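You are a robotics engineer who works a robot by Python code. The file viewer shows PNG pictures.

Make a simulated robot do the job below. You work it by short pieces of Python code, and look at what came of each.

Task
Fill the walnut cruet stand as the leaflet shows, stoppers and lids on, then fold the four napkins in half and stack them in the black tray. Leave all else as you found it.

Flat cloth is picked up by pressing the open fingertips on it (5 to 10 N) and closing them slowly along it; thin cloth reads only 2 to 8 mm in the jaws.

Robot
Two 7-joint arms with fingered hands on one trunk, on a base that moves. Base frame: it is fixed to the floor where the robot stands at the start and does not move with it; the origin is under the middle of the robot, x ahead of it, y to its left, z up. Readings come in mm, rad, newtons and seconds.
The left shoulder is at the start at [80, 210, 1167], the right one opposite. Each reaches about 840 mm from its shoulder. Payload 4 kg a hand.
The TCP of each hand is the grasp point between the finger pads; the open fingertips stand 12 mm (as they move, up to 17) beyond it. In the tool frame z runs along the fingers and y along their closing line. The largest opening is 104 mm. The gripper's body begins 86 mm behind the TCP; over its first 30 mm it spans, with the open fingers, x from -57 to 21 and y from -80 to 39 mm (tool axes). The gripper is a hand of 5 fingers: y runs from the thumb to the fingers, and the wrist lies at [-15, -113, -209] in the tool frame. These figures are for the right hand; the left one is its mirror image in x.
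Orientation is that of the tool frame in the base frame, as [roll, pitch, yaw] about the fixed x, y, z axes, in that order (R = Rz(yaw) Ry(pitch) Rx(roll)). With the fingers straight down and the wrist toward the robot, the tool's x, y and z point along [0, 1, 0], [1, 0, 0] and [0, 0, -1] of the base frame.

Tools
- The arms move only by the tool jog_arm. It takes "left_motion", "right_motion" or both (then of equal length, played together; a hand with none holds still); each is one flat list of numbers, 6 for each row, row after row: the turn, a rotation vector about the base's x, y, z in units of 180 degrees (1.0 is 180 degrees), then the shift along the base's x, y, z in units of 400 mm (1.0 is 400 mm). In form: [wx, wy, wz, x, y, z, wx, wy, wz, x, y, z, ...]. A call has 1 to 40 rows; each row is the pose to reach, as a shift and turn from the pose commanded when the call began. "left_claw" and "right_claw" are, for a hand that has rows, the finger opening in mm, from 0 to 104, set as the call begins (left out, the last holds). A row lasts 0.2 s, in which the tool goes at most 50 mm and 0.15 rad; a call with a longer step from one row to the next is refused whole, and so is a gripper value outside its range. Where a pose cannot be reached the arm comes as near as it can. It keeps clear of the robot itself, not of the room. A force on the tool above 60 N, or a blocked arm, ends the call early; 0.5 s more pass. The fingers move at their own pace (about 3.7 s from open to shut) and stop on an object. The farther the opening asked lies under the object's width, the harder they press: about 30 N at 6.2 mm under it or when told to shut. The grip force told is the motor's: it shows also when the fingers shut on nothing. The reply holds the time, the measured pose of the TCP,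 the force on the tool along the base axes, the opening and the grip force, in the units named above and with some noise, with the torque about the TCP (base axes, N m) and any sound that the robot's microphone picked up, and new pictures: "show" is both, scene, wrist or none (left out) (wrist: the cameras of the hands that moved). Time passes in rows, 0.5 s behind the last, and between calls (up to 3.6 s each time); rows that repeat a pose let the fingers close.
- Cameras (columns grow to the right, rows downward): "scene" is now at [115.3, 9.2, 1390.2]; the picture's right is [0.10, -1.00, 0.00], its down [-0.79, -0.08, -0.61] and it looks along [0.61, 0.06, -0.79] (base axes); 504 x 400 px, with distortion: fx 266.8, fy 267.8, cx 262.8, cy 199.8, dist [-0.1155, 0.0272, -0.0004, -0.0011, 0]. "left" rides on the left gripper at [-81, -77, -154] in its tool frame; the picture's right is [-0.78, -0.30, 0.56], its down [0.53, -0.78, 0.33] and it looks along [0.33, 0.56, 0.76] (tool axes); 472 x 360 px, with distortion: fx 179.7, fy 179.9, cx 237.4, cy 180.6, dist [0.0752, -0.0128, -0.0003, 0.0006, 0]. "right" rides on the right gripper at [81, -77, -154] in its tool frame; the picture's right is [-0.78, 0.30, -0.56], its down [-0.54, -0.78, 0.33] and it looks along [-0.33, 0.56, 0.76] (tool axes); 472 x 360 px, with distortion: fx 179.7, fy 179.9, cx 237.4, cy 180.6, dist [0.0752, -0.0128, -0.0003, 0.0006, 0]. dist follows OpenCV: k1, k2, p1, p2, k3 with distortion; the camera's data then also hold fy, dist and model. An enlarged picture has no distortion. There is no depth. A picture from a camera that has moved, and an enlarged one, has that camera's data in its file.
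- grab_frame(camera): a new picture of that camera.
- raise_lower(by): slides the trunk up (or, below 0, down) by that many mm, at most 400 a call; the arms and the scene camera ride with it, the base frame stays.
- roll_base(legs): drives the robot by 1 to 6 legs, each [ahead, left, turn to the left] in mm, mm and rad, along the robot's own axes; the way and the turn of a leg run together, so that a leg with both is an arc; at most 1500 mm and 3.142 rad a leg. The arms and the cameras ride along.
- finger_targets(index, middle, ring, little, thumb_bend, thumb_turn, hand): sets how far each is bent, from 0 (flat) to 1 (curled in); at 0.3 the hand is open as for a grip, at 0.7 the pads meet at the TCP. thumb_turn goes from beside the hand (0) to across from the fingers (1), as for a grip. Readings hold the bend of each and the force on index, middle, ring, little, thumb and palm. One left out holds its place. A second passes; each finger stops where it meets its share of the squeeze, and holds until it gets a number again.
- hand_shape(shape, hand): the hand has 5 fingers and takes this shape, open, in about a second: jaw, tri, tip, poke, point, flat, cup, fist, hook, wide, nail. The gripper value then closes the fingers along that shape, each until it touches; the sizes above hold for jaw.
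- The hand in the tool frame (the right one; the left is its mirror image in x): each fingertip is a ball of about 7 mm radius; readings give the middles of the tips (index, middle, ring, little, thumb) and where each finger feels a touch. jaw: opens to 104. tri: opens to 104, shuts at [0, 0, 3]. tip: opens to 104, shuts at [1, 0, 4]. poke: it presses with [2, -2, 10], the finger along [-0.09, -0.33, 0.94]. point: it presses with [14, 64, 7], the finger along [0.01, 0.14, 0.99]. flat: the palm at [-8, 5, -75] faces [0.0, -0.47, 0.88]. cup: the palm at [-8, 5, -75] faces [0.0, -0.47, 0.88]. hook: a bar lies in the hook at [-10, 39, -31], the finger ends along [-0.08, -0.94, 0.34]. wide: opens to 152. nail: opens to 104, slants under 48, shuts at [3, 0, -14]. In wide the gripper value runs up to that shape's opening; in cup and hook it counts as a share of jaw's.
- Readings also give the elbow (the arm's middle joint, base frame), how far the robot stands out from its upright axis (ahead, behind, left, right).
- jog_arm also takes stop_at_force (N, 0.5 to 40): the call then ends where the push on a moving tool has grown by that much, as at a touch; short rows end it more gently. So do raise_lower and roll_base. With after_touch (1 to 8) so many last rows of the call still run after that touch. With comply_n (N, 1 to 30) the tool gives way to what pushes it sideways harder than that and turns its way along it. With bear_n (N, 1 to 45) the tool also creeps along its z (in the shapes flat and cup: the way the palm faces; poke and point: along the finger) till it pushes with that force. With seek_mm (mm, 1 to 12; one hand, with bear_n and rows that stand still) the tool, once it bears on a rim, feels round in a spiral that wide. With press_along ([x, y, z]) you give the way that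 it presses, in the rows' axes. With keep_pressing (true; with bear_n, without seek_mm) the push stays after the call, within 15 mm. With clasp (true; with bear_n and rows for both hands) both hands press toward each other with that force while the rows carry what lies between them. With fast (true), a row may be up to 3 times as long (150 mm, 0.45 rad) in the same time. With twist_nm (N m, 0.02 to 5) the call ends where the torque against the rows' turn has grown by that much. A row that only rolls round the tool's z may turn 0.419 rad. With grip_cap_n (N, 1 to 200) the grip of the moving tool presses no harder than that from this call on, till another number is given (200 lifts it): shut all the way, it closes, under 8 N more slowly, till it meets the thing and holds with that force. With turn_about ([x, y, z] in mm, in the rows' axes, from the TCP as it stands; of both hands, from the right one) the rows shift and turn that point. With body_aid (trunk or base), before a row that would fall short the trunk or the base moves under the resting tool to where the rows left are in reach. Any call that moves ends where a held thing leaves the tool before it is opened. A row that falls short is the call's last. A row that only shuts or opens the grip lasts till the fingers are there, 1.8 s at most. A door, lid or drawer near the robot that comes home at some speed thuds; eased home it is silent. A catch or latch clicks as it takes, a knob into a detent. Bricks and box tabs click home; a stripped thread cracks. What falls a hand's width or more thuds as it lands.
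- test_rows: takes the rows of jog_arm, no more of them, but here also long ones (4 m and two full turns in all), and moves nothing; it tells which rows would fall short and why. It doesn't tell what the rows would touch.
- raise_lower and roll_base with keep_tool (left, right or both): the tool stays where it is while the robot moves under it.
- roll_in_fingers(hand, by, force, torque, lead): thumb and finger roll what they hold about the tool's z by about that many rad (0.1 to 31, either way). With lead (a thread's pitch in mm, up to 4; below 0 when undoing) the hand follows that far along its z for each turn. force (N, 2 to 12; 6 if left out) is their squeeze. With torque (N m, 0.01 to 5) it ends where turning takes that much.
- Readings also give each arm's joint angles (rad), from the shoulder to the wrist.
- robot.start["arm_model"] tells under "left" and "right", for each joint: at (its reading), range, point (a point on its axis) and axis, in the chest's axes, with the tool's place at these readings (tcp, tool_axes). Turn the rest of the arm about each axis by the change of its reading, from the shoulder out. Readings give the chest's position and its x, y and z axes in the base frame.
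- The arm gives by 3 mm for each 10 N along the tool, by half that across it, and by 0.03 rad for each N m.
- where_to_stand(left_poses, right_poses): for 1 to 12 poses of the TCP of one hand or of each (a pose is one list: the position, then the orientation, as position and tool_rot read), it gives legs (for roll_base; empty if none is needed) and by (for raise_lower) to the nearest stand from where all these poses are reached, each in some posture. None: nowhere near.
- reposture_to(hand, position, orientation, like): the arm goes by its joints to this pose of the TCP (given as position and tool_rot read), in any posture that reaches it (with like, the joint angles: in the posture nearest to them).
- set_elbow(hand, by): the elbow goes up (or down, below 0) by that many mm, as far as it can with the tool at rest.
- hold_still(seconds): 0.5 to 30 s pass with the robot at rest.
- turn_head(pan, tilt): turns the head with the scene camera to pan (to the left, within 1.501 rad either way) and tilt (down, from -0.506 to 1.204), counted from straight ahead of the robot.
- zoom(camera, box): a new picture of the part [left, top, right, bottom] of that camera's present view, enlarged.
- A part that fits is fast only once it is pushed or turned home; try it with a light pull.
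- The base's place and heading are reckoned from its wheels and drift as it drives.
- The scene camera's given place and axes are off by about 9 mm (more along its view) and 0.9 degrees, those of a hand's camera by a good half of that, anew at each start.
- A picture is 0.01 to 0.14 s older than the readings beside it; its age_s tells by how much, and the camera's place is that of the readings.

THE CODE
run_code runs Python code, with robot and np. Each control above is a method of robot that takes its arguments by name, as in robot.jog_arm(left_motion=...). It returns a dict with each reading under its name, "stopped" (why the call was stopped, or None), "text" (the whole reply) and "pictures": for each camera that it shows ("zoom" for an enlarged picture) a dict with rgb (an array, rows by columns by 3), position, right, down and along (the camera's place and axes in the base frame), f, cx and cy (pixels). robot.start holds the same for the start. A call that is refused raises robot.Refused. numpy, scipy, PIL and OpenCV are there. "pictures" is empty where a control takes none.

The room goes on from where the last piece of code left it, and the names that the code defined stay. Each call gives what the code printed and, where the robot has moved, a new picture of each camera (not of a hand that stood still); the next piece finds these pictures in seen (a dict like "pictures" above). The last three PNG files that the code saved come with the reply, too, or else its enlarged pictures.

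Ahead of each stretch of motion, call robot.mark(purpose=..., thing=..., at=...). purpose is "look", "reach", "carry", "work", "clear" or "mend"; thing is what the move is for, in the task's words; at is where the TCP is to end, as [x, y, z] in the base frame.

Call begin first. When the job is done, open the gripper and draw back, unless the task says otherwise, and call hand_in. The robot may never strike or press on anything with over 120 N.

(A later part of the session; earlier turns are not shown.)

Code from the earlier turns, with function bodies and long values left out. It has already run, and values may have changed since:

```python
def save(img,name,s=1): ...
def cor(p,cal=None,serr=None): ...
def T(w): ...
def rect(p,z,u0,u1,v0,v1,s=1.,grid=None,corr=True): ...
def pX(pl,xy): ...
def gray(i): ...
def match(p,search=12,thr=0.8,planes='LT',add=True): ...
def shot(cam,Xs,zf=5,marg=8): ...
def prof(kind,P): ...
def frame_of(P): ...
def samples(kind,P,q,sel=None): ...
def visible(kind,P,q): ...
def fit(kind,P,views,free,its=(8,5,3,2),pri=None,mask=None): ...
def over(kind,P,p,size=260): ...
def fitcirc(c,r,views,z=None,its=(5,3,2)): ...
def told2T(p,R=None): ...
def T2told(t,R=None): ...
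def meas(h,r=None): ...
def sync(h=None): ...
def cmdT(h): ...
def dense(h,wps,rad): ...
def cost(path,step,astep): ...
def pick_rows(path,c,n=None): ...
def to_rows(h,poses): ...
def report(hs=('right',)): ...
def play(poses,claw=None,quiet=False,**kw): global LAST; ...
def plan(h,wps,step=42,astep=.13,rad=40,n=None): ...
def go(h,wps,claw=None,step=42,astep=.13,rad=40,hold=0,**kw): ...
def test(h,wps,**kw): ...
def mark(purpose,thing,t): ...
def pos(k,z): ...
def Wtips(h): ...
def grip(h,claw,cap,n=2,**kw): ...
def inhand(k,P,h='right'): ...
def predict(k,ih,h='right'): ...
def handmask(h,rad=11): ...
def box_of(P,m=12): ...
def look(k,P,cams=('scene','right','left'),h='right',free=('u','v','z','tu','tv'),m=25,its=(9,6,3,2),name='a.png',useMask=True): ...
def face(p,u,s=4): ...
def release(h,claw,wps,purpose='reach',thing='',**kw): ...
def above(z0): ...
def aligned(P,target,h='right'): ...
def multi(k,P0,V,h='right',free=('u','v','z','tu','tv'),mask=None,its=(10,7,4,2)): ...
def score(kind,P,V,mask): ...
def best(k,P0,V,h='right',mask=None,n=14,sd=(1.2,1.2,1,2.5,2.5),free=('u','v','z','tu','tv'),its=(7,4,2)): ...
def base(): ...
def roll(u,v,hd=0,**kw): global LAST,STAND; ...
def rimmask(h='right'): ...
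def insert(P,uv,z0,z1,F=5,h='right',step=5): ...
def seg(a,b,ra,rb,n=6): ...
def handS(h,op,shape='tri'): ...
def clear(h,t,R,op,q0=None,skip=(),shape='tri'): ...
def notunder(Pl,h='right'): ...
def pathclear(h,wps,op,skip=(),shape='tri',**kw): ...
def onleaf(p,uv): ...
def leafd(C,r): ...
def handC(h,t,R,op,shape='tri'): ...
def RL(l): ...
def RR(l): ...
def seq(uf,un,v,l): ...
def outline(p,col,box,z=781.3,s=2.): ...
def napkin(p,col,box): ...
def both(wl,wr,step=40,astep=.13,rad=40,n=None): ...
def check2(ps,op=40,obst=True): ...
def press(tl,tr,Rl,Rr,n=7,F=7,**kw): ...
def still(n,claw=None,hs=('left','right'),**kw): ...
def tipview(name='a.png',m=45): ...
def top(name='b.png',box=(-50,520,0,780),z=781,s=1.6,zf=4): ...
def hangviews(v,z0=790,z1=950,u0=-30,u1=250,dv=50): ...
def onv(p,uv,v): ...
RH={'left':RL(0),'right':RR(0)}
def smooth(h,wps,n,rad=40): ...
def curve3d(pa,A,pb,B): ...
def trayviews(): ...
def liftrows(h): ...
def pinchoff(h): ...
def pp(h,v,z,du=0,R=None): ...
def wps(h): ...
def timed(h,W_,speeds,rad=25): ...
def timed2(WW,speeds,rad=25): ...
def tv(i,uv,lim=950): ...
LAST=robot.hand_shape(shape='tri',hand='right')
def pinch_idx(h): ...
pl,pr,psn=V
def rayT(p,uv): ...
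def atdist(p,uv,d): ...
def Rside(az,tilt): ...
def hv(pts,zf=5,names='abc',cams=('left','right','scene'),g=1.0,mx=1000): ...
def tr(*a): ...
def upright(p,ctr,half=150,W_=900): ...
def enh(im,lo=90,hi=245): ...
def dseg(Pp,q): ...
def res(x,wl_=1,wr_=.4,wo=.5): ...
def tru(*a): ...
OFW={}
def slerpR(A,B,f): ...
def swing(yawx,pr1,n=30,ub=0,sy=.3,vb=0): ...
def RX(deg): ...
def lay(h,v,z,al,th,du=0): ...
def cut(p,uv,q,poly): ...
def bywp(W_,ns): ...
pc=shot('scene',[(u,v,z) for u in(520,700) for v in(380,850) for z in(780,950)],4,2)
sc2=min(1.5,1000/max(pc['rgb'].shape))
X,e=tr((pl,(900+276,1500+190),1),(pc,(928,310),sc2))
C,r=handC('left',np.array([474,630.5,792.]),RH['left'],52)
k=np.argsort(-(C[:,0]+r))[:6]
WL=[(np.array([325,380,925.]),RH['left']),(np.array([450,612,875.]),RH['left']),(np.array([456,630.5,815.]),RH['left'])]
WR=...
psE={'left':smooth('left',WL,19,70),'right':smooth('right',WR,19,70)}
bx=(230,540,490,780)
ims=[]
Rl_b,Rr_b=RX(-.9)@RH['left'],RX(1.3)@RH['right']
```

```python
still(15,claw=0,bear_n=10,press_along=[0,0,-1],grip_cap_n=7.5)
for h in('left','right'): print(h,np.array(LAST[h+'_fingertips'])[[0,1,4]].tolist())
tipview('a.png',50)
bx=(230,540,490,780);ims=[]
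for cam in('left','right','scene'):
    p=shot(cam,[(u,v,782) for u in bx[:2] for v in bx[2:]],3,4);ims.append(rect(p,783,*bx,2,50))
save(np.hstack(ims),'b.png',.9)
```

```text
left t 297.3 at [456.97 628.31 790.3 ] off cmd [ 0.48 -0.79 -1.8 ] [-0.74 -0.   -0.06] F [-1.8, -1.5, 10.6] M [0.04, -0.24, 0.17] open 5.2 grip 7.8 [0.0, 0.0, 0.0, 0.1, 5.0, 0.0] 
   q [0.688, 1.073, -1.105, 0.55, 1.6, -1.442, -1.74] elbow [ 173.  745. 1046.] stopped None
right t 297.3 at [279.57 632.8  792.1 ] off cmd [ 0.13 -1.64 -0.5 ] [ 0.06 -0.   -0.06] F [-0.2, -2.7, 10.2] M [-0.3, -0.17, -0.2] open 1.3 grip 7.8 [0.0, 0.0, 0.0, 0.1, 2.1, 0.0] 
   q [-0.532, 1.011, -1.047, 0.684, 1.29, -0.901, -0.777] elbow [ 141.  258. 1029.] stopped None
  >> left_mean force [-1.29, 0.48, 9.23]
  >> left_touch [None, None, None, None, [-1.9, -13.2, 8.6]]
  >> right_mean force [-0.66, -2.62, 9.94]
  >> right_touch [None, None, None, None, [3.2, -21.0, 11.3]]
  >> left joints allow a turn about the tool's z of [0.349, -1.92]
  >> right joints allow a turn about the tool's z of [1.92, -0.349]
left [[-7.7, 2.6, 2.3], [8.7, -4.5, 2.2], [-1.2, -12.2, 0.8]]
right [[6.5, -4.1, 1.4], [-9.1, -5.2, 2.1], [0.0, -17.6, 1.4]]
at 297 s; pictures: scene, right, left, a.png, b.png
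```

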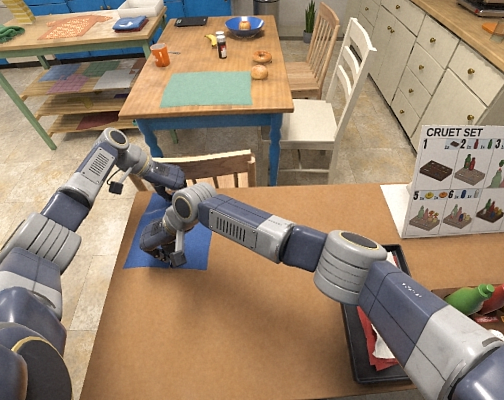

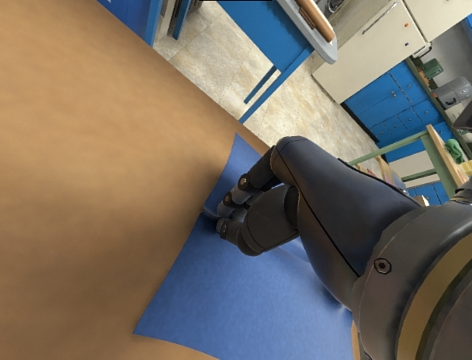

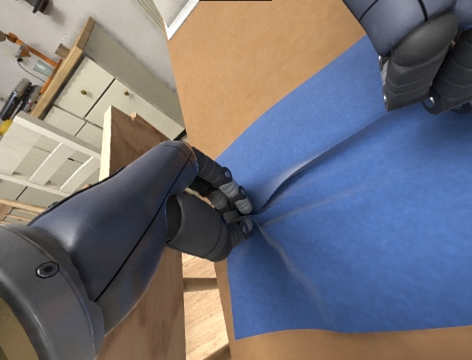

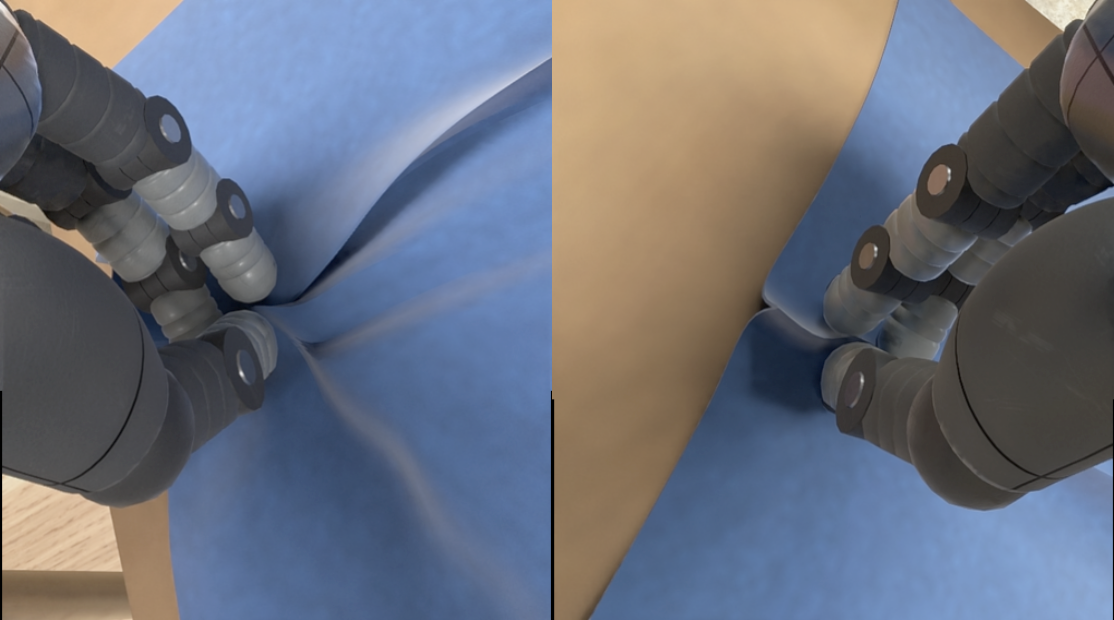

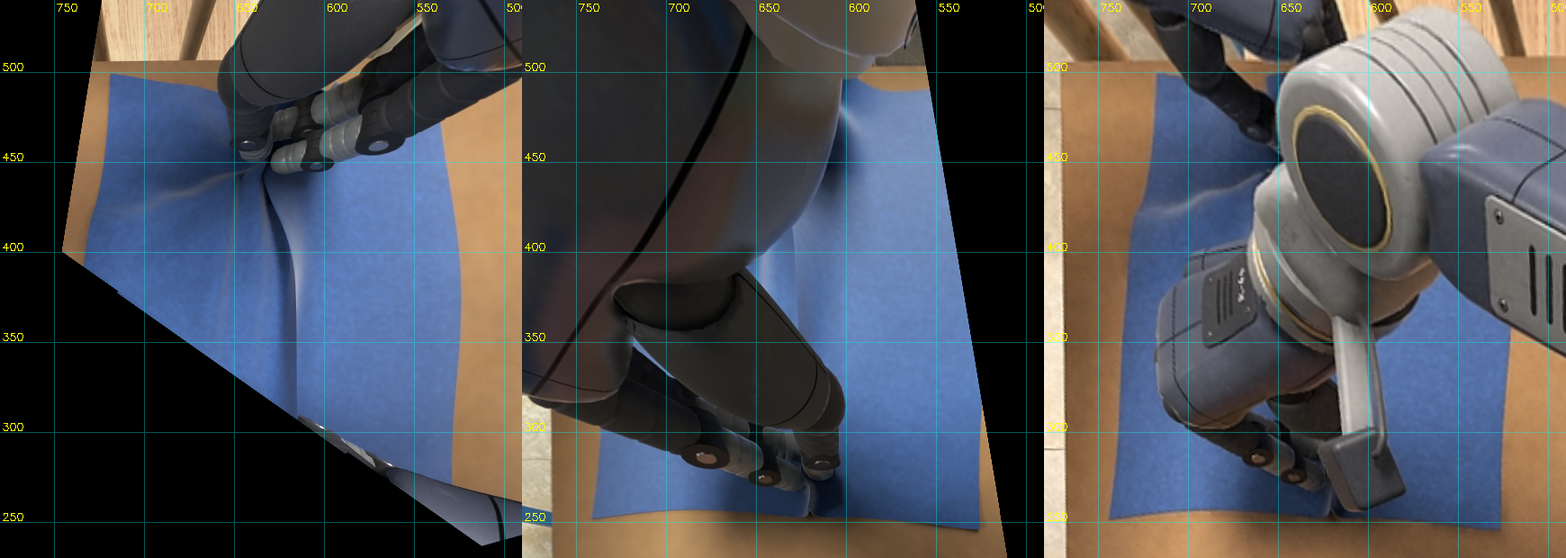

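```python
Rr_b=RX(-.3)@RH['right']
mark('mend','blue napkin',[279,640,792])
play({'right':[(np.array([279.5,v,z]),Rr_b) for v,z in((633.5,795),(635,796.5),(637,797),(639,797),(640,797),(640,796.5))]},claw=34)
t,R_=meas('right');print([np.round(t+R_@np.array(f),1) for f in np.array(LAST['right_fingertips'])[[0,1,4]]])
def blueview(z=783):
    bx=(230,520,490,780);ims=[];P_={}
    for cam in('left','right','scene'):
        p=shot(cam,[(u,v,782) for u in bx[:2] for v in bx[2:]],3,4);ims.append(rect(p,z,*bx,2,50));P_[cam]=p
    save(np.hstack(ims),'b.png',.9);return P_
tipview('a.png',50);PB=blueview()
```

```text
right t 299.2 at [278.67 640.76 792.7 ] off cmd [-0.83  0.76 -3.8 ] [ 0.09 -0.29 -0.14] F [0.1, 1.6, 3.4] M [-0.27, -0.05, 0.21] open 35.3 grip 0.0 [0.0, 0.0, 0.0, 0.1, 0.0, 0.0] 
   q [-0.571, 1.033, -1.051, 0.651, 1.276, -0.902, -0.752] elbow [ 141.  269. 1035.] stopped None
  >> left_touch [None, None, None, None, [-2.6, -12.6, 7.7]]
  >> right joints allow a turn about the tool's z of [1.92, -0.349]
[array([269.1, 665.4, 788.4]), array([286.5, 664.3, 788.9]), array([278.4, 615.8, 789.8])]
at 299 s; pictures: scene, right, a.png, b.png
```

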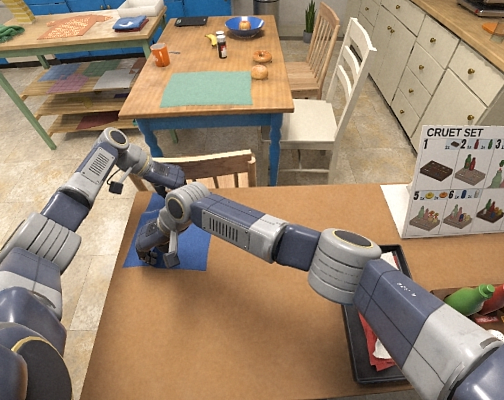

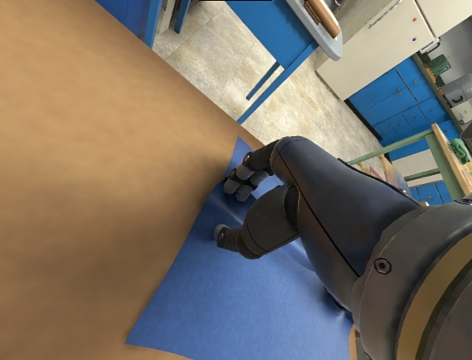

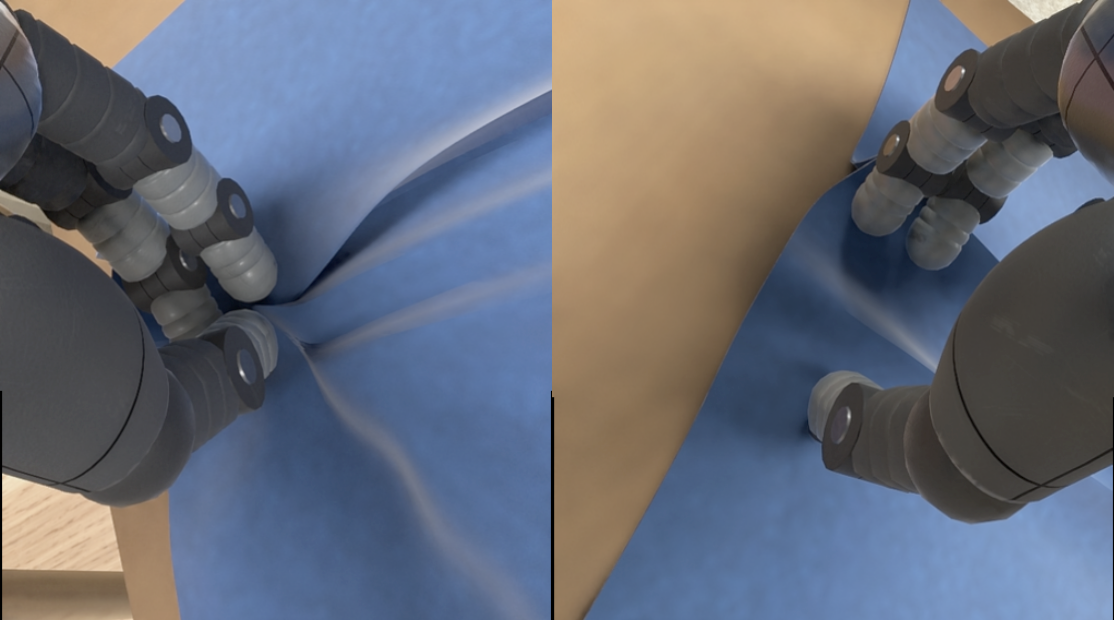

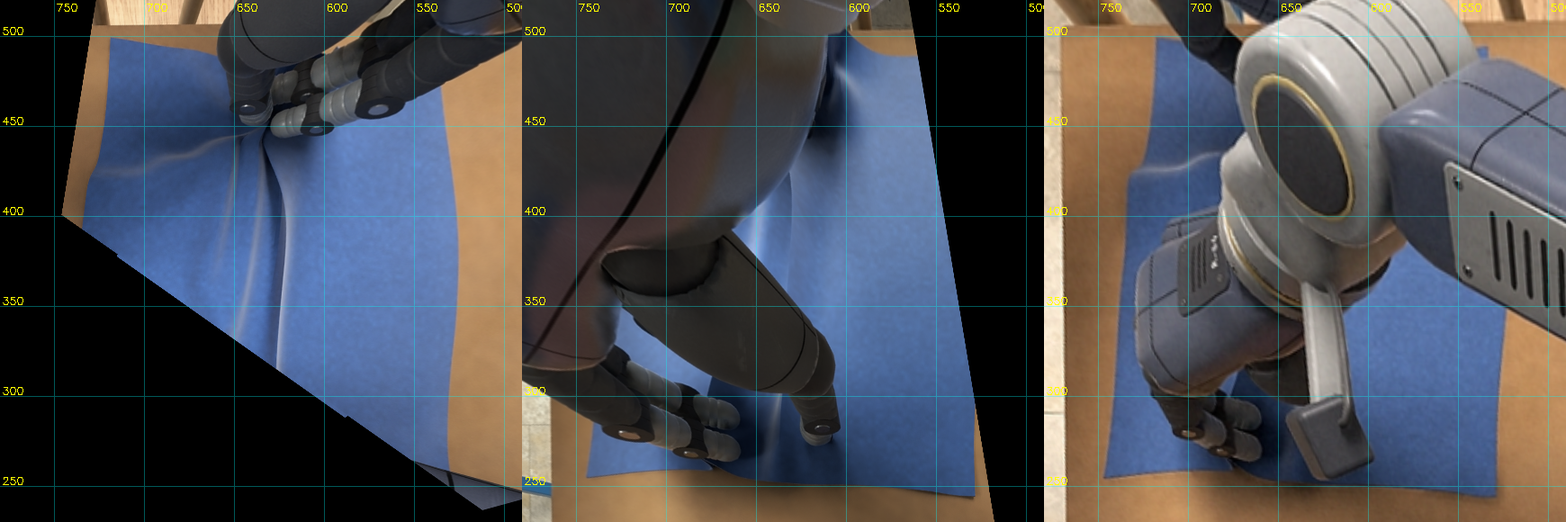

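```python
sync('right')
play({'right':[(np.array([279,641,z]),Rr_b) for z in(800,808,814)]},claw=46)
t,R_=meas('right');print([np.round(t+R_@np.array(f),1) for f in np.array(LAST['right_fingertips'])[[0,1,4]]])
tipview('a.png',60);PB=blueview()
```

```text
right t 300.4 at [279.16 640.67 812.8 ] off cmd [ 0.16 -0.33 -1.2 ] [ 0.09  0.29 -0.03] F [0.1, -0.2, 2.8] M [-0.17, -0.02, -0.17] open 46.3 grip 0.1 [0.1, 0.0, 0.0, 0.1, 0.0, 0.1] 
   q [-0.553, 1.056, -1.045, 0.693, 1.267, -0.948, -0.714] elbow [ 145.  266. 1041.] stopped None
  >> left_touch [None, None, None, None, [-1.7, -12.7, 7.4]]
  >> right joints allow a turn about the tool's z of [1.745, -0.349]
[array([269.9, 671.3, 808.8]), array([286.7, 670. , 808.8]), array([279.3, 609. , 810.2])]
at 300 s; pictures: scene, right, a.png, b.png
```

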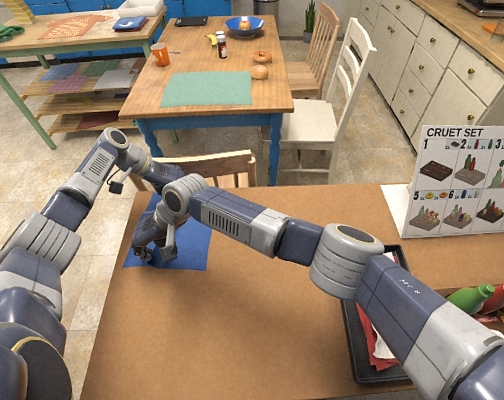

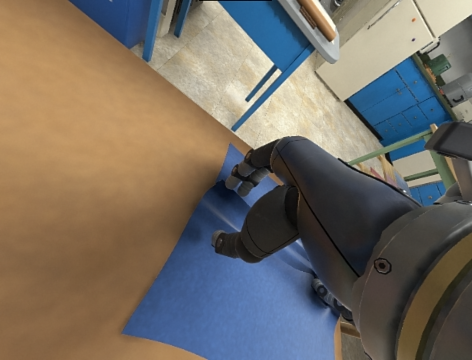

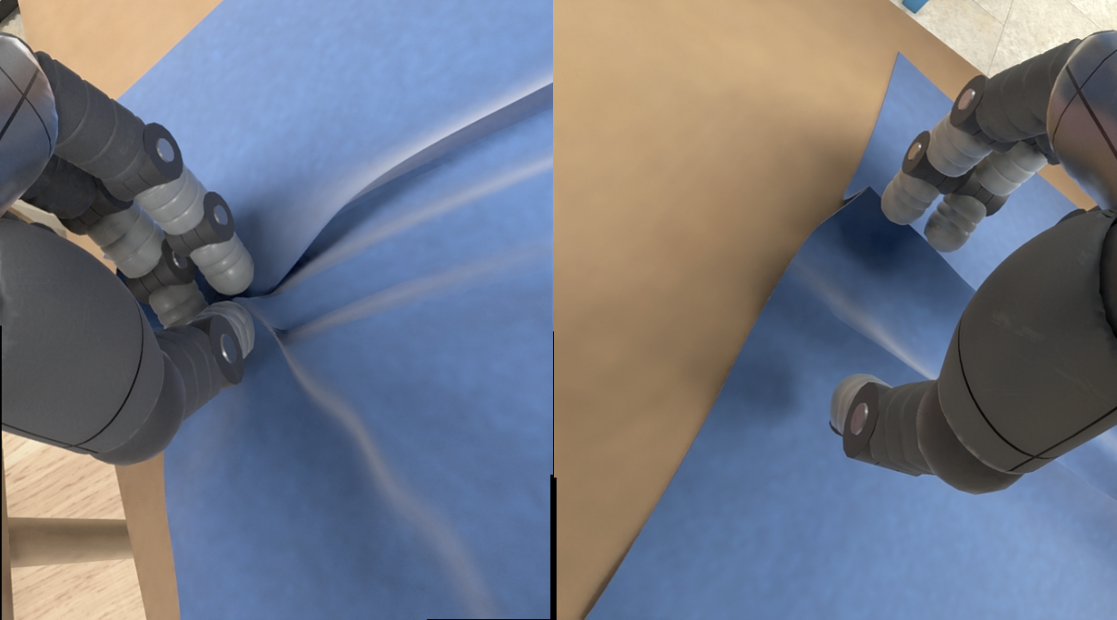

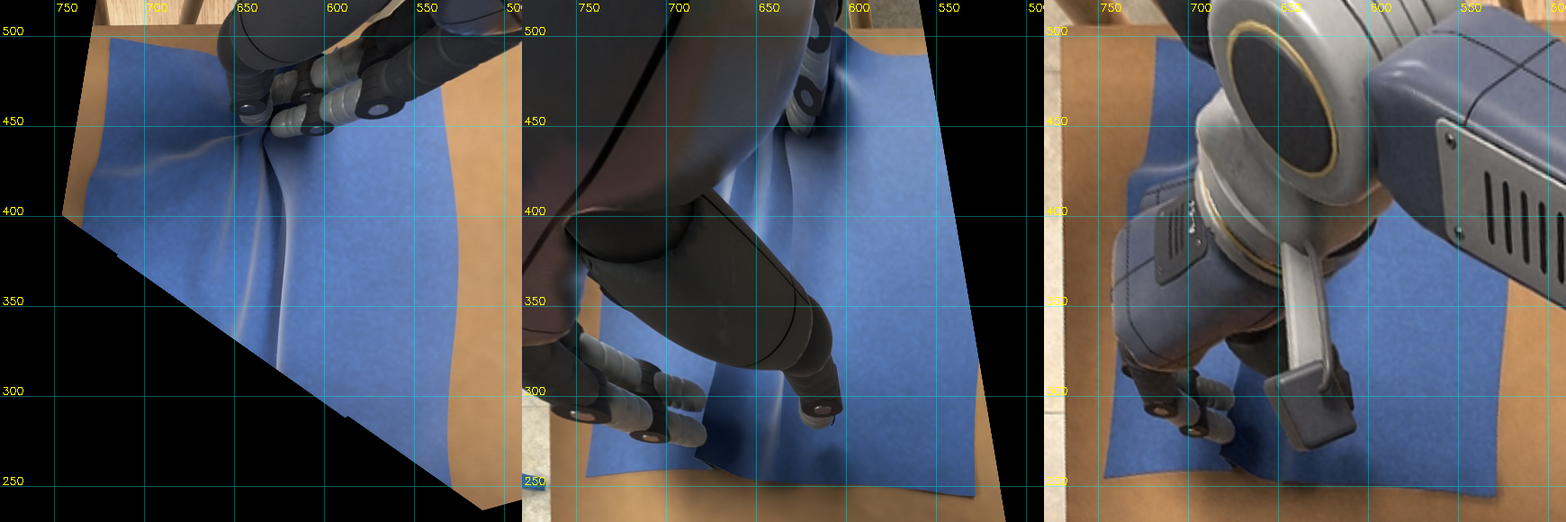

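```python
pts=[(u,v,z) for u in(240,310) for v in(600,750) for z in(781,805)]
pR=shot('right',pts,6,3);pS=shot('scene',pts,6,3)
UR=upright(pR,(262,665,788),45);UC=upright(pS,(262,665,788),45)
save(enh(UR[0],10,200),'a.png');save(enh(UC[0],10,200),'c.png');print(T(cor(pR)['position']),T(cor(pS)['position']))
```

```text
[206.39 560.17 966.49] [ -15.97  394.93 1407.67]
at 300 s; pictures: a.png, c.png
```

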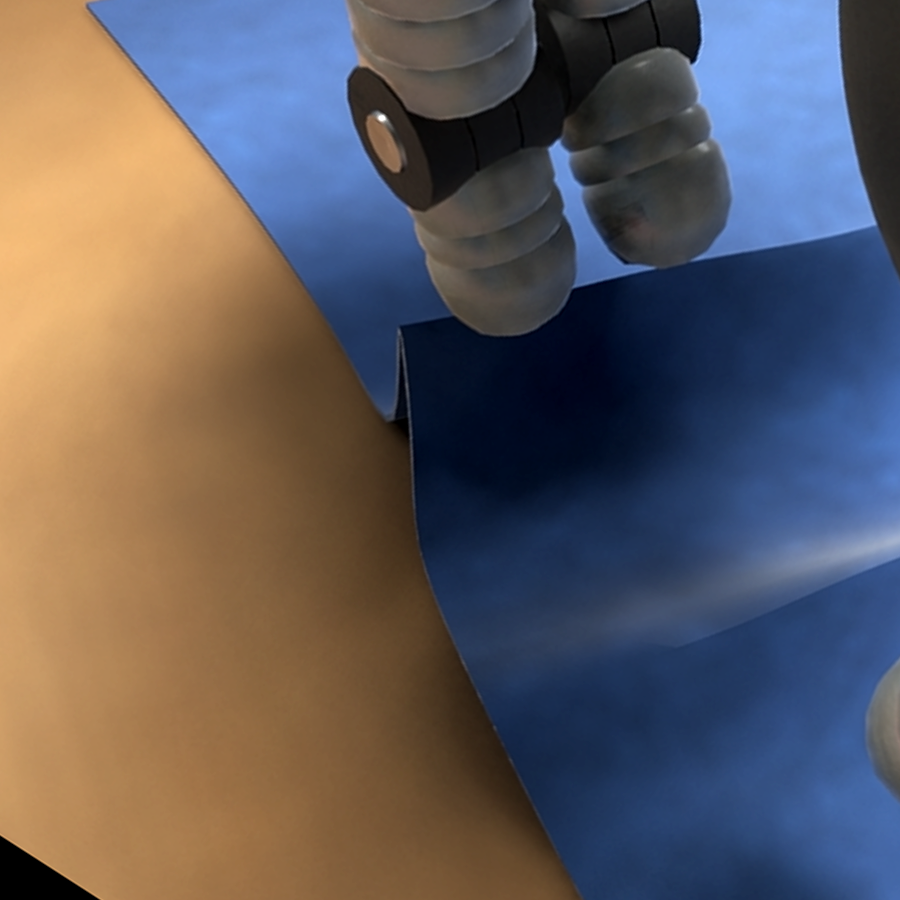

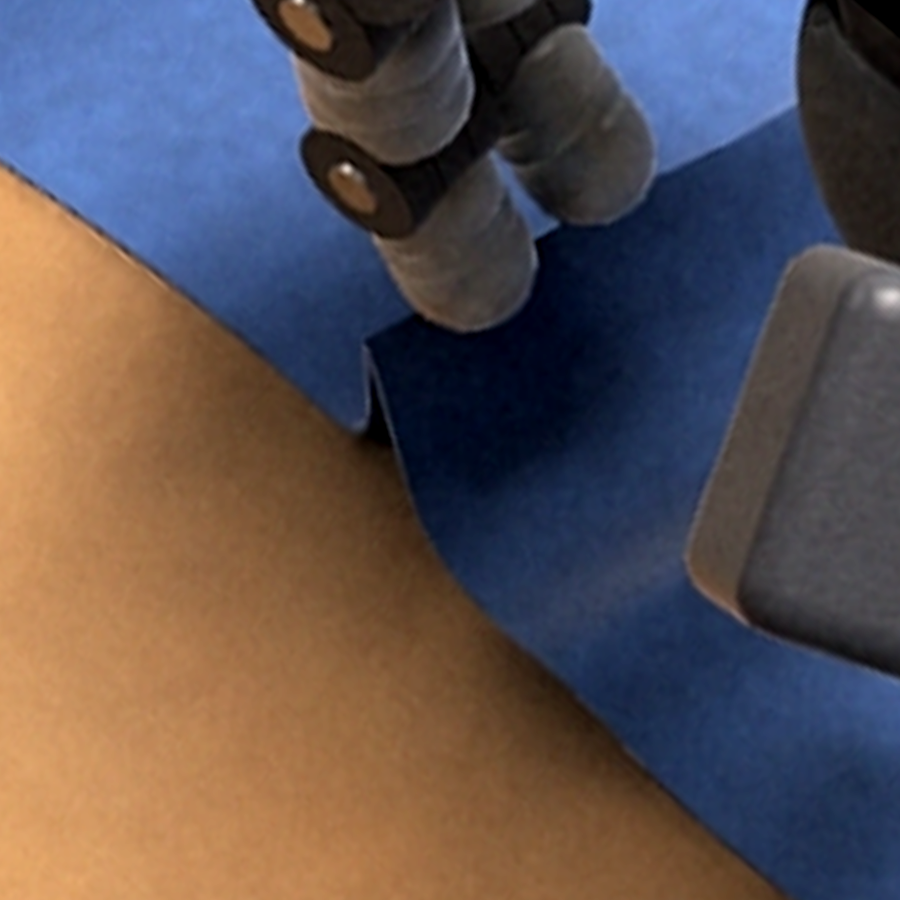

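```python
print('top',tru((UR,(400,326)),(UC,(366,343))),'foot',tru((UR,(390,421)),(UC,(357,432))))
poly=np.array([(366,343),(390,420),(410,490),(440,560),(480,610),(560,680),(650,770),(790,898)],float)
for uv in[(410,420),(414,490),(420,550),(445,620),(490,715),(540,820),(580,898)]:
    o,v=UR[1](*uv);ds=np.arange(170,240,.25);X=o+ds[:,None]*v;e=[dseg(poly,q) for q in UC[2](X)];k=int(np.argmin(e));print(uv,X[k].round(1),round(e[k],1))
for uv in[(600,280),(800,245)]:
    o,v=UR[1](*uv);X=o+ds[:,None]*v;e=[dseg(np.array([(366,343),(560,228),(795,103)],float),q) for q in UC[2](X)];k=int(np.argmin(e));print('fin',uv,X[k].round(1),round(e[k],1))
for cam in('right','scene'):
    im=rect(PB[cam],782.5,230,330,490,780,3,None);m=(im[...,2].astype(int)-im[...,0])>15
    for u in(262,279,296):
        xs=np.nonzero(m[int((330-u)*3)])[0];print(cam,u,780-xs.min()/3,780-xs.max()/3)
```

```text
top (array([262.98, 677.66, 793.05]), [0.0, 0.0]) foot (array([261.62, 677.85, 777.17]), [0.2, 0.2])
(410, 420) [261.2 672.2 784.6] 0.1
(414, 490) [258.9 667.1 780. ] 0.1
(420, 550) [256.6 661.4 778. ] 0.0
(445, 620) [255.2 653.3 777.5] 0.0
(490, 715) [253.2 640.2 781.4] 0.2
(540, 820) [252.1 628.4 781.4] 0.1
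(580, 898) [251.4 619.8 782.1] 0.0
fin (600, 280) [284.9 674.8 790.8] 0.0
fin (800, 245) [308.9 672.4 785.3] 0.1
right 262 744.0 529.0
right 279 741.6666666666666 529.0
right 296 678.3333333333334 528.3333333333334
scene 262 745.6666666666666 529.3333333333334
scene 279 743.3333333333334 529.3333333333334
scene 296 741.6666666666666 528.6666666666666
at 300 s; pictures: none, as the robot has not moved
```

```python
sync('right');Rr_b=RX(.8)@RH['right']
mark('mend','blue napkin',[281,650,792])
play({'right':[(np.array([281,v,z]),Rr_b) for v,z in((641,812),(642,809),(644,805),(647,801),(649,799))]},claw=31,quiet=True)
play({'right':[(np.array([281,649.7,795]),Rr_b)]*7},bear_n=10,press_along=[0,0,-1])
t,R_=meas('right');print([np.round(t+R_@np.array(f),1) for f in np.array(LAST['right_fingertips'])[[0,1,4]]])
tipview('a.png',50);PB=blueview()
```

```text
right t 303.6 at [280.77 650.85 793.  ] off cmd [-0.23  1.15 -2.  ] [0.09 0.23 0.31] F [-0.9, -0.3, 9.9] M [0.02, -0.16, -0.01] open 30.7 grip 0.1 [0.0, 0.0, 0.0, 0.1, 0.1, 0.0] 
   q [-0.618, 1.047, -1.004, 0.571, 1.309, -0.894, -0.817] elbow [ 137.  281. 1038.] stopped None
  >> left_mean force [-1.96, -1.85, 10.98]
  >> left_touch [None, None, None, None, [-1.6, -13.0, 7.9]]
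  >> right_mean force [-0.78, 0.14, 7.55]
  >> right joints allow a turn about the tool's z of [1.92, -0.349]
[array([272.1, 673.2, 789.8]), array([289.2, 674.4, 789.1]), array([281.3, 626.8, 789.3])]
at 304 s; pictures: scene, right, a.png, b.png
```

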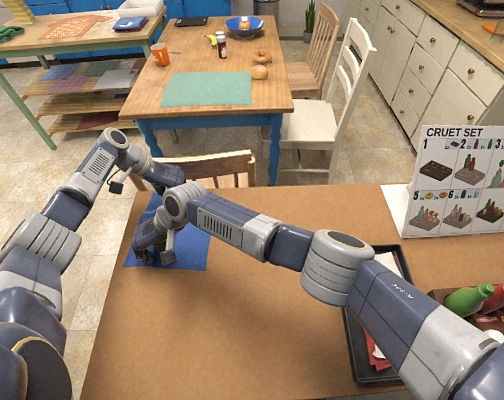

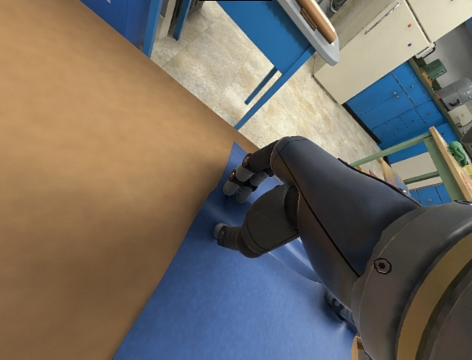

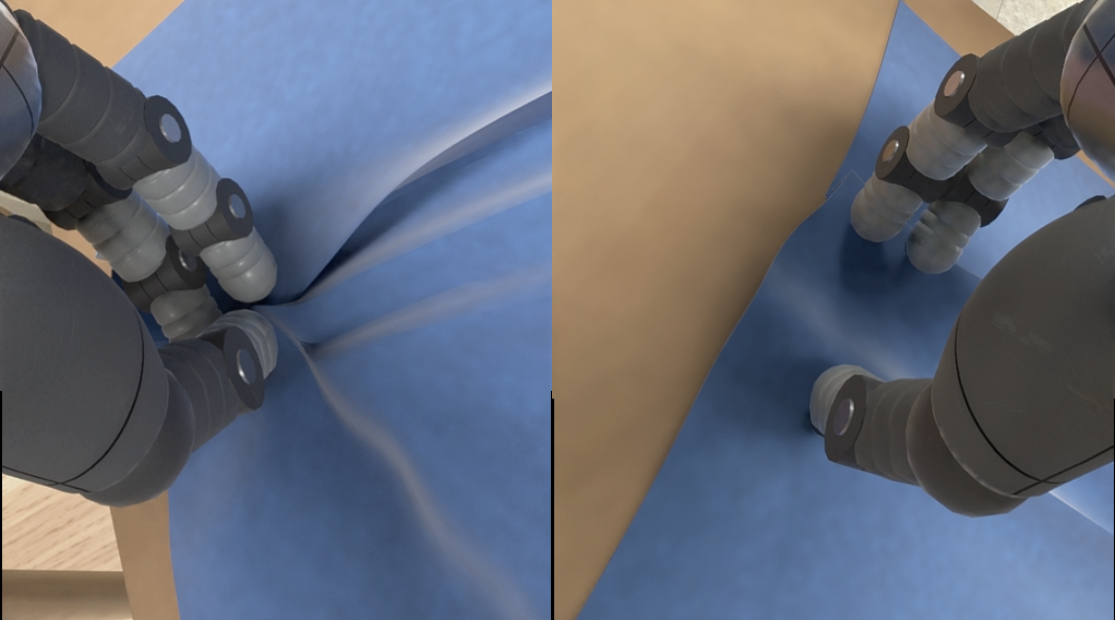

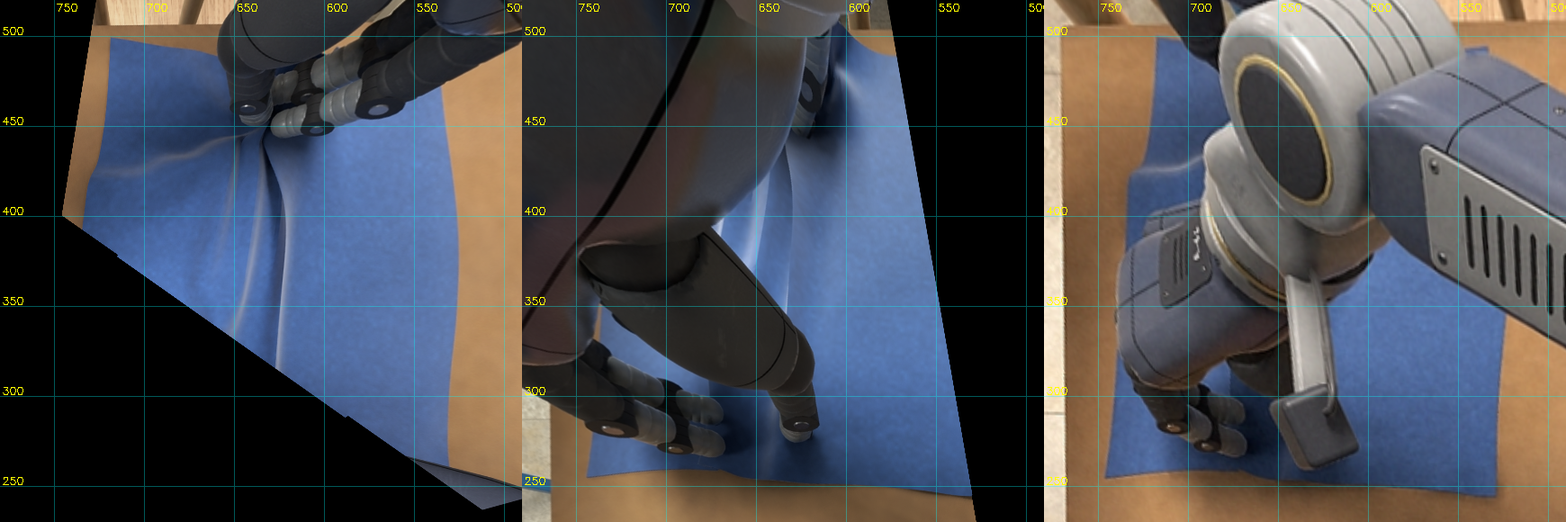

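```python
t0,R0=cmdT('right')
play({'right':[(t0+[0,-min(6,1.2*(i+1)),0],R0) for i in range(12)]},claw=0,bear_n=10,press_along=[0,0,-1],grip_cap_n=7.5)
t,R_=meas('right');print([np.round(t+R_@np.array(f),1) for f in np.array(LAST['right_fingertips'])[[0,1,4]]])
tipview('a.png',50);PB=blueview()
def edges(us=(262,279,296,380,440,456,480)):
    for cam in('left','right','scene'):
        im=rect(PB[cam],782.5,230,520,490,780,3,None).astype(int);m=((im[...,2]-im[...,0])>25)&(im[...,2]>70);o=[]
        for u in us:
            xs=np.nonzero(m[int((520-u)*3)])[0]
            if len(xs): o.append((u,round(780-xs.min()/3),round(780-xs.max()/3)))
        print(cam,o)
edges()
```

```text
right t 306.5 at [281.68 646.03 792.2 ] off cmd [ 0.92  1.18 -0.8 ] [ 0.29 -0.34 -0.11] F [-0.2, 1.8, 10.1] M [-0.03, 0.11, 0.05] open 5.2 grip 7.4 [0.0, 0.1, 0.1, 0.0, 0.0, 0.1] 
   q [-0.592, 1.031, -1.007, 0.606, 1.295, -0.892, -0.812] elbow [ 138.  275. 1034.] stopped None
  >> left_mean force [-1.85, -2.0, 10.8]
  >> left_touch [None, None, None, None, [-2.4, -13.6, 8.3]]
  >> right_mean force [0.3, 1.21, 8.95]
  >> right joints allow a turn about the tool's z of [1.92, -0.349]
[array([274. , 660.9, 789.1]), array([290.3, 651.1, 788. ]), array([280.4, 640.7, 790.8])]
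left [(279, 572, 546), (296, 600, 544), (380, 717, 531), (440, 723, 532), (456, 721, 533), (480, 720, 654)]
right [(262, 727, 546), (279, 727, 544), (296, 700, 541), (380, 665, 549), (440, 633, 559), (456, 627, 561), (480, 614, 566)]
scene [(262, 729, 546), (279, 728, 544), (296, 729, 541), (380, 727, 569), (440, 721, 516), (456, 719, 531), (480, 718, 683)]
at 308 s; pictures: scene, right, a.png, b.png
```

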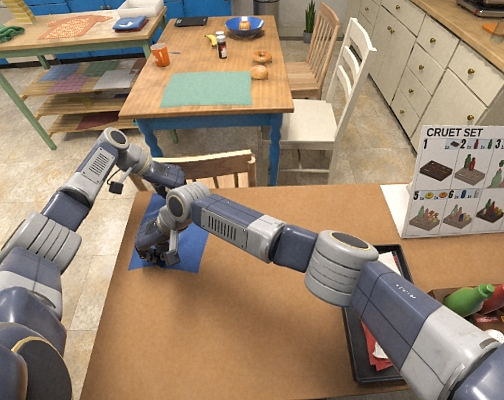

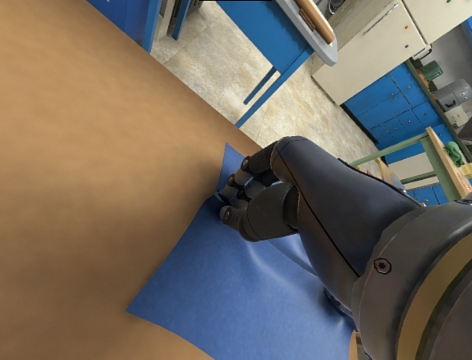

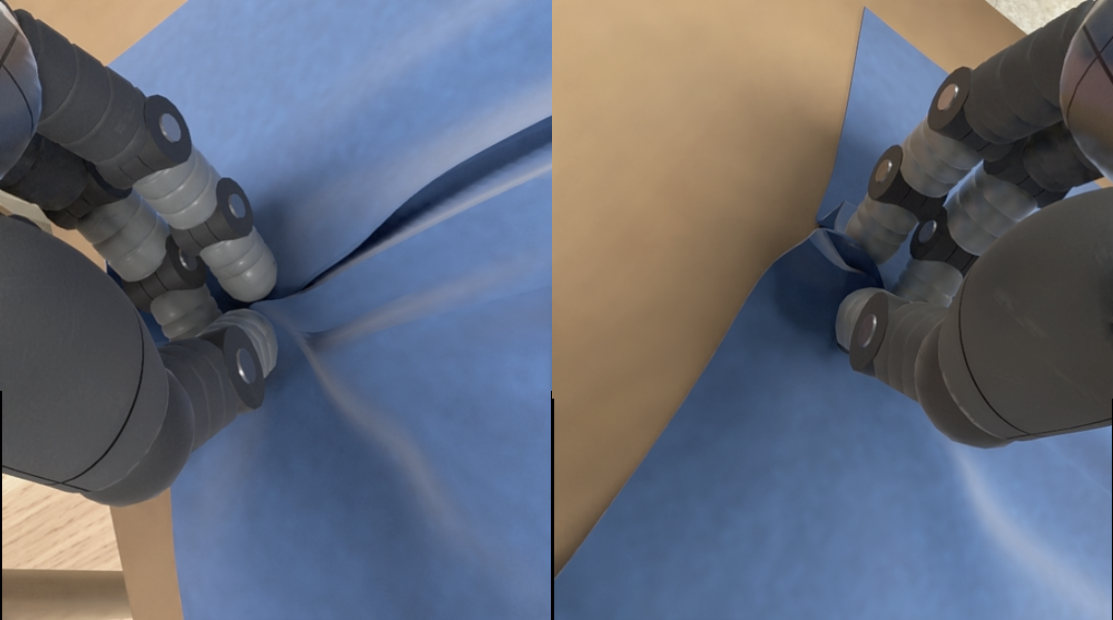

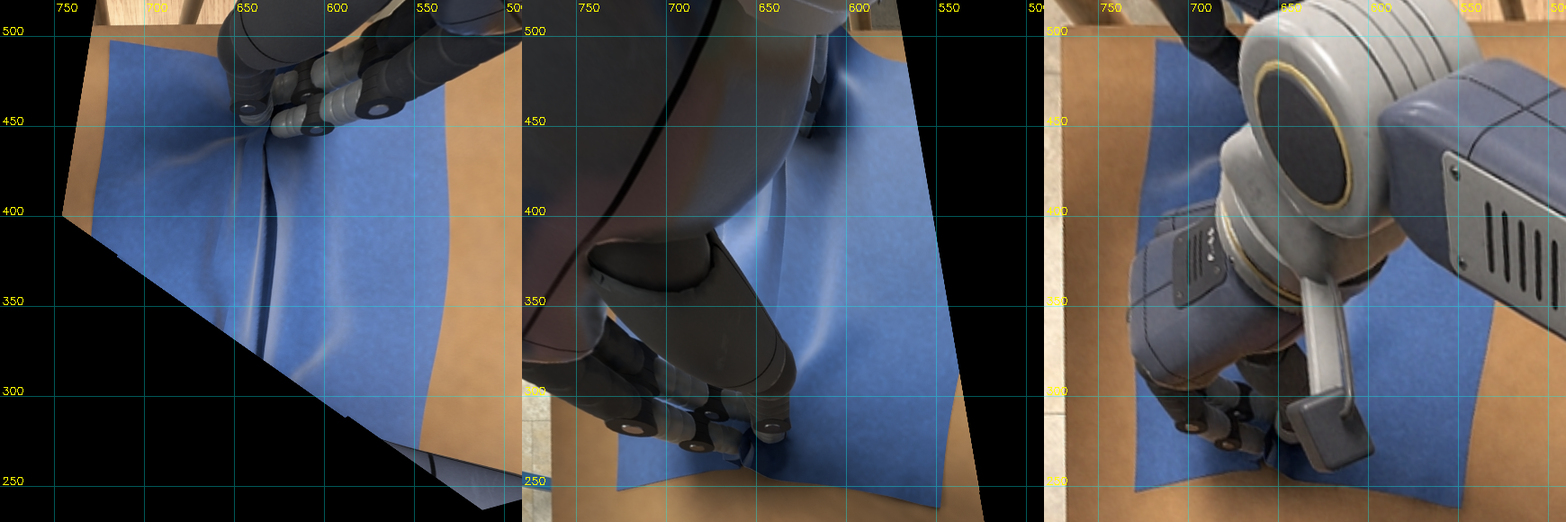

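```python
sync()
(tl,Rl),(tr_,Rr)=cmdT('left'),cmdT('right')
mark('work','blue napkin',tr_+[2,-4,42])
zs=[0,2,6,12,19,27,35,42]
play({'left':[(tl+[-3.5*z/42,1*z/42,z+1.5*z/42],Rl) for z in zs],'right':[(tr_+[2*z/42,-6*z/42,z],Rr) for z in zs]},grip_cap_n=13)
for h in('left','right'): print(h,np.array(LAST[h+'_fingertips'])[[0,1,4]].tolist())
tipview('a.png',60)
```

```text
left t 309.7 at [452.51 630.78 827.2 ] off cmd [-0.99  1.27 -6.6 ] [0.29 0.23 0.  ] F [0.2, -1.0, -1.8] M [0.09, 0.04, -0.11] open 2.0 grip 12.5 [0.0, 0.0, 0.0, 0.0, 0.0, 0.0] 
   q [0.759, 1.091, -1.094, 0.71, 1.576, -1.501, -1.625] elbow [ 164.  762. 1051.] stopped None
right t 309.7 at [283.78 638.58 828.  ] off cmd [ 0.1  -1.45 -6.2 ] [-0.57  0.23  0.11] F [-0.3, 0.8, 1.5] M [-0.2, 0.04, -0.18] open 3.9 grip 13.0 [0.0, 0.1, 0.0, 0.0, 0.1, 0.1] 
   q [-0.527, 1.058, -1.019, 0.742, 1.246, -0.979, -0.707] elbow [ 148.  260. 1041.] stopped None
  >> left joints allow a turn about the tool's z of [0.524, -1.92]
  >> right joints allow a turn about the tool's z of [1.92, -0.524]
left [[-7.7, 3.3, 2.5], [8.9, -6.1, 0.8], [-1.7, -9.6, 1.3]]
right [[8.0, 12.5, 2.8], [-9.3, 3.9, 2.9], [2.4, -2.1, 1.0]]
at 310 s; pictures: scene, right, left, a.png
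```

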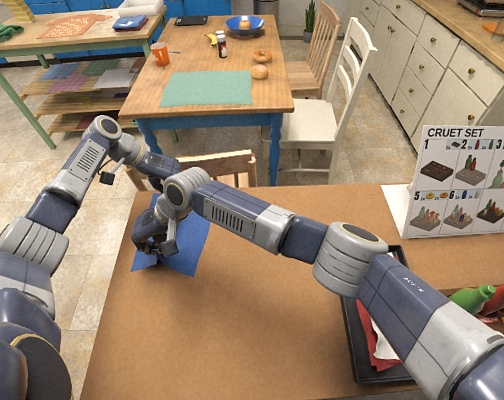

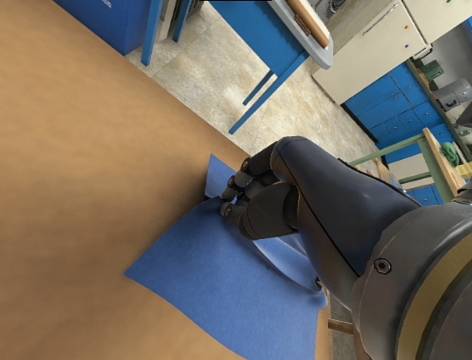

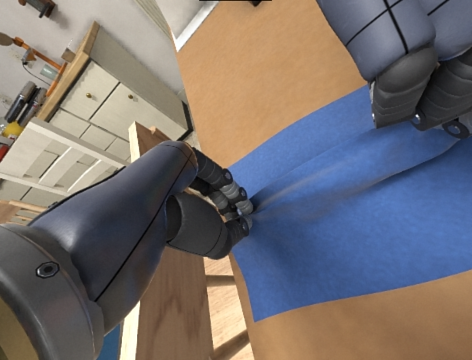

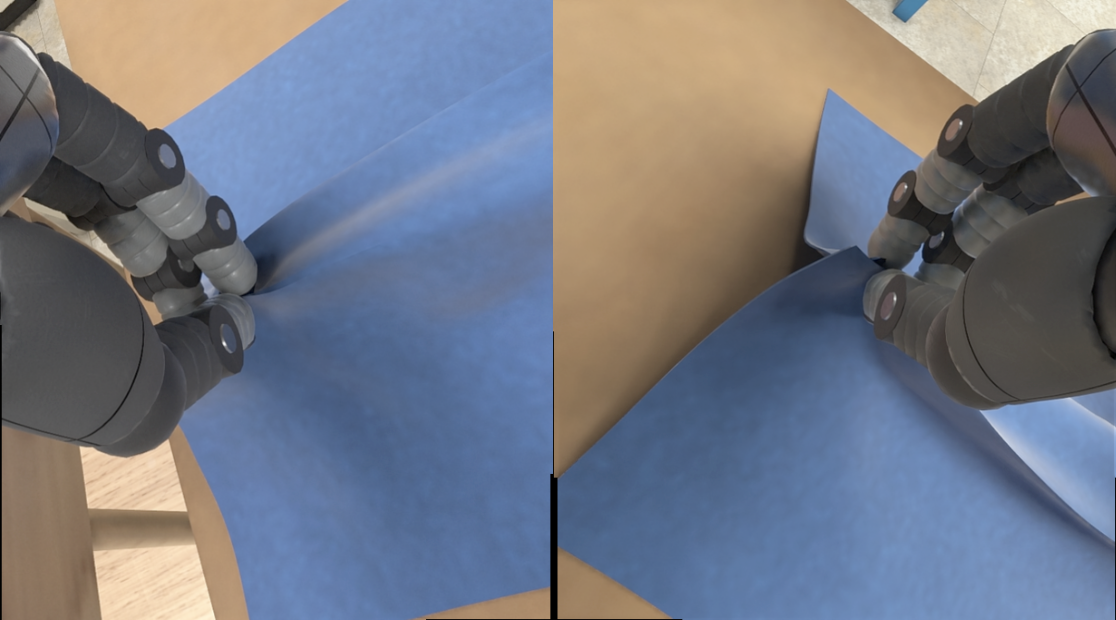

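```python
sync()
for h in('left','right'):
    t=np.array(LAST[h+'_fingertips']);OFW[h]=((t[0]+t[1])/2+t[4])/2
(tl,Rl),(tr_,Rr)=cmdT('left'),cmdT('right')
pl0,pr0=tl+Rl@OFW['left'],tr_+Rr@OFW['right'];print(pl0,pr0,np.linalg.norm(pl0-pr0),OFW)
DU=np.linalg.norm(pl0-pr0)-1
def layb(h,u,v,z,th,lean=0):
    "pinch point; u is the right pinch's; th: tilt of the fingers toward +v"
    R=RX(th)@(RH[h] if h=='left' else RR(lean));return (np.array([u+(DU if h=='left' else 0),v,z],float)-R@OFW[h],R)
A={h:[layb(h,283,636,885,0),layb(h,265,590,925,0),layb(h,110,370,930,12),layb(h,55,250,928,24)] for h in('left','right')}
psA={h:smooth(h,A[h],26,60) for h in A}
print([round(float(np.linalg.norm(a[0]+a[1]@OFW['left']-b[0]-b[1]@OFW['right']))) for a,b in zip(psA['left'],psA['right'])])
print(np.array([p[0] for p in psA['right']])[:9].round())
check2(psA,op=0)
```

```text
[451.95 636.25 825.64] [282.89 641.65 826.11] 169.15371474793503 {'left': array([-0.55, -5.5 ,  1.48]), 'right': array([0.87, 3.05, 1.92])}
[169, 169, 169, 168, 168, 168, 168, 168, 168, 168, 168, 168, 168, 168, 168, 168, 168, 168, 168, 168, 168, 168, 168, 168, 168, 168]
[[284. 638. 833.]
 [284. 637. 844.]
 [284. 635. 861.]
 [282. 629. 883.]
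 [277. 617. 901.]
 [271. 600. 915.]
 [261. 582. 924.]
 [249. 563. 927.]
 [236. 544. 928.]]
hand-hand [49, 50, 50, 51, 51, 51, 51, 51, 51, 51, 51, 51, 51, 51, 51, 51, 51, 51, 51, 51, 51, 51, 51, 51, 51, 51] 
room {'gb': 32, 'rb': 76, 'oj': 141, 'yj': 192, 'pep': 141, 'salt': 74, 'leaf': 211}
every row is in reach
at 310 s; pictures: scene
```

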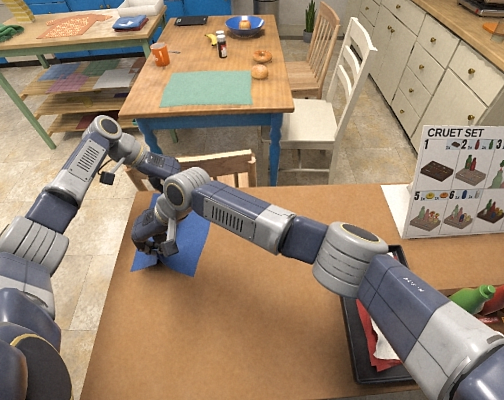

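```python
A={h:[layb(h,283,636,885,0),layb(h,265,590,925,0),layb(h,110,370,932,th/2),layb(h,53,250,930,th)] for h,th in(('left',22),('right',15))}
psA={h:smooth(h,A[h],27,60) for h in A}
check2(psA,op=0)
mark('carry','blue napkin',psA['right'][-1][0])
play(psA)
for h in('left','right'): print(h,np.array(LAST[h+'_fingertips'])[[0,1,4]].tolist())
V9=hangviews(265,z0=795,z1=940,u0=0,u1=280,dv=55)
```

```text
hand-hand [49, 50, 50, 51, 51, 51, 51, 51, 50, 50, 50, 50, 49, 49, 49, 49, 49, 48, 48, 48, 47, 47, 47, 46, 46, 46, 46] 
room {'gb': 41, 'rb': 76, 'oj': 145, 'yj': 192, 'pep': 144, 'salt': 94, 'leaf': 216}
every row is in reach

left t 316.2 at [221.81 244.71 928.9 ] off cmd [ 0.1   0.36 -0.41] [-0.31  0.17  0.17] F [-0.6, 1.4, -1.3] M [-0.1, 0.02, 0.02] open 1.2 grip 12.5 [0.0, 0.0, 0.0, 0.0, 0.0, 0.0] 
   q [-0.028, 1.25, -1.312, 1.449, 1.225, -1.506, -0.031] elbow [ 244.  567. 1099.] stopped None
right t 316.2 at [ 53.23 246.81 931.9 ] off cmd [-0.64  0.25  0.83] [-0.01 -0.11 -0.14] F [-0.1, -0.6, 1.4] M [-0.03, -0.17, -0.18] open 3.9 grip 12.8 [0.1, 0.0, 0.0, 0.1, 0.0, 0.0] 
   q [1.815, 0.784, -1.815, 2.302, 1.665, -1.553, -1.107] elbow [-194.  -15.  989.] stopped None
  >> left joints allow a turn about the tool's z of [1.396, -1.745]
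  >> right joints allow a turn about the tool's z of [0.698, -3.491]
left [[-7.7, 3.3, 2.5], [8.9, -6.1, 0.8], [-1.7, -9.6, 1.3]]
right [[7.9, 12.3, 3.1], [-8.5, 2.5, 2.9], [2.4, -2.1, 1.0]]
at 317 s; pictures: scene, right, left, a.png, b.png, c.png
```

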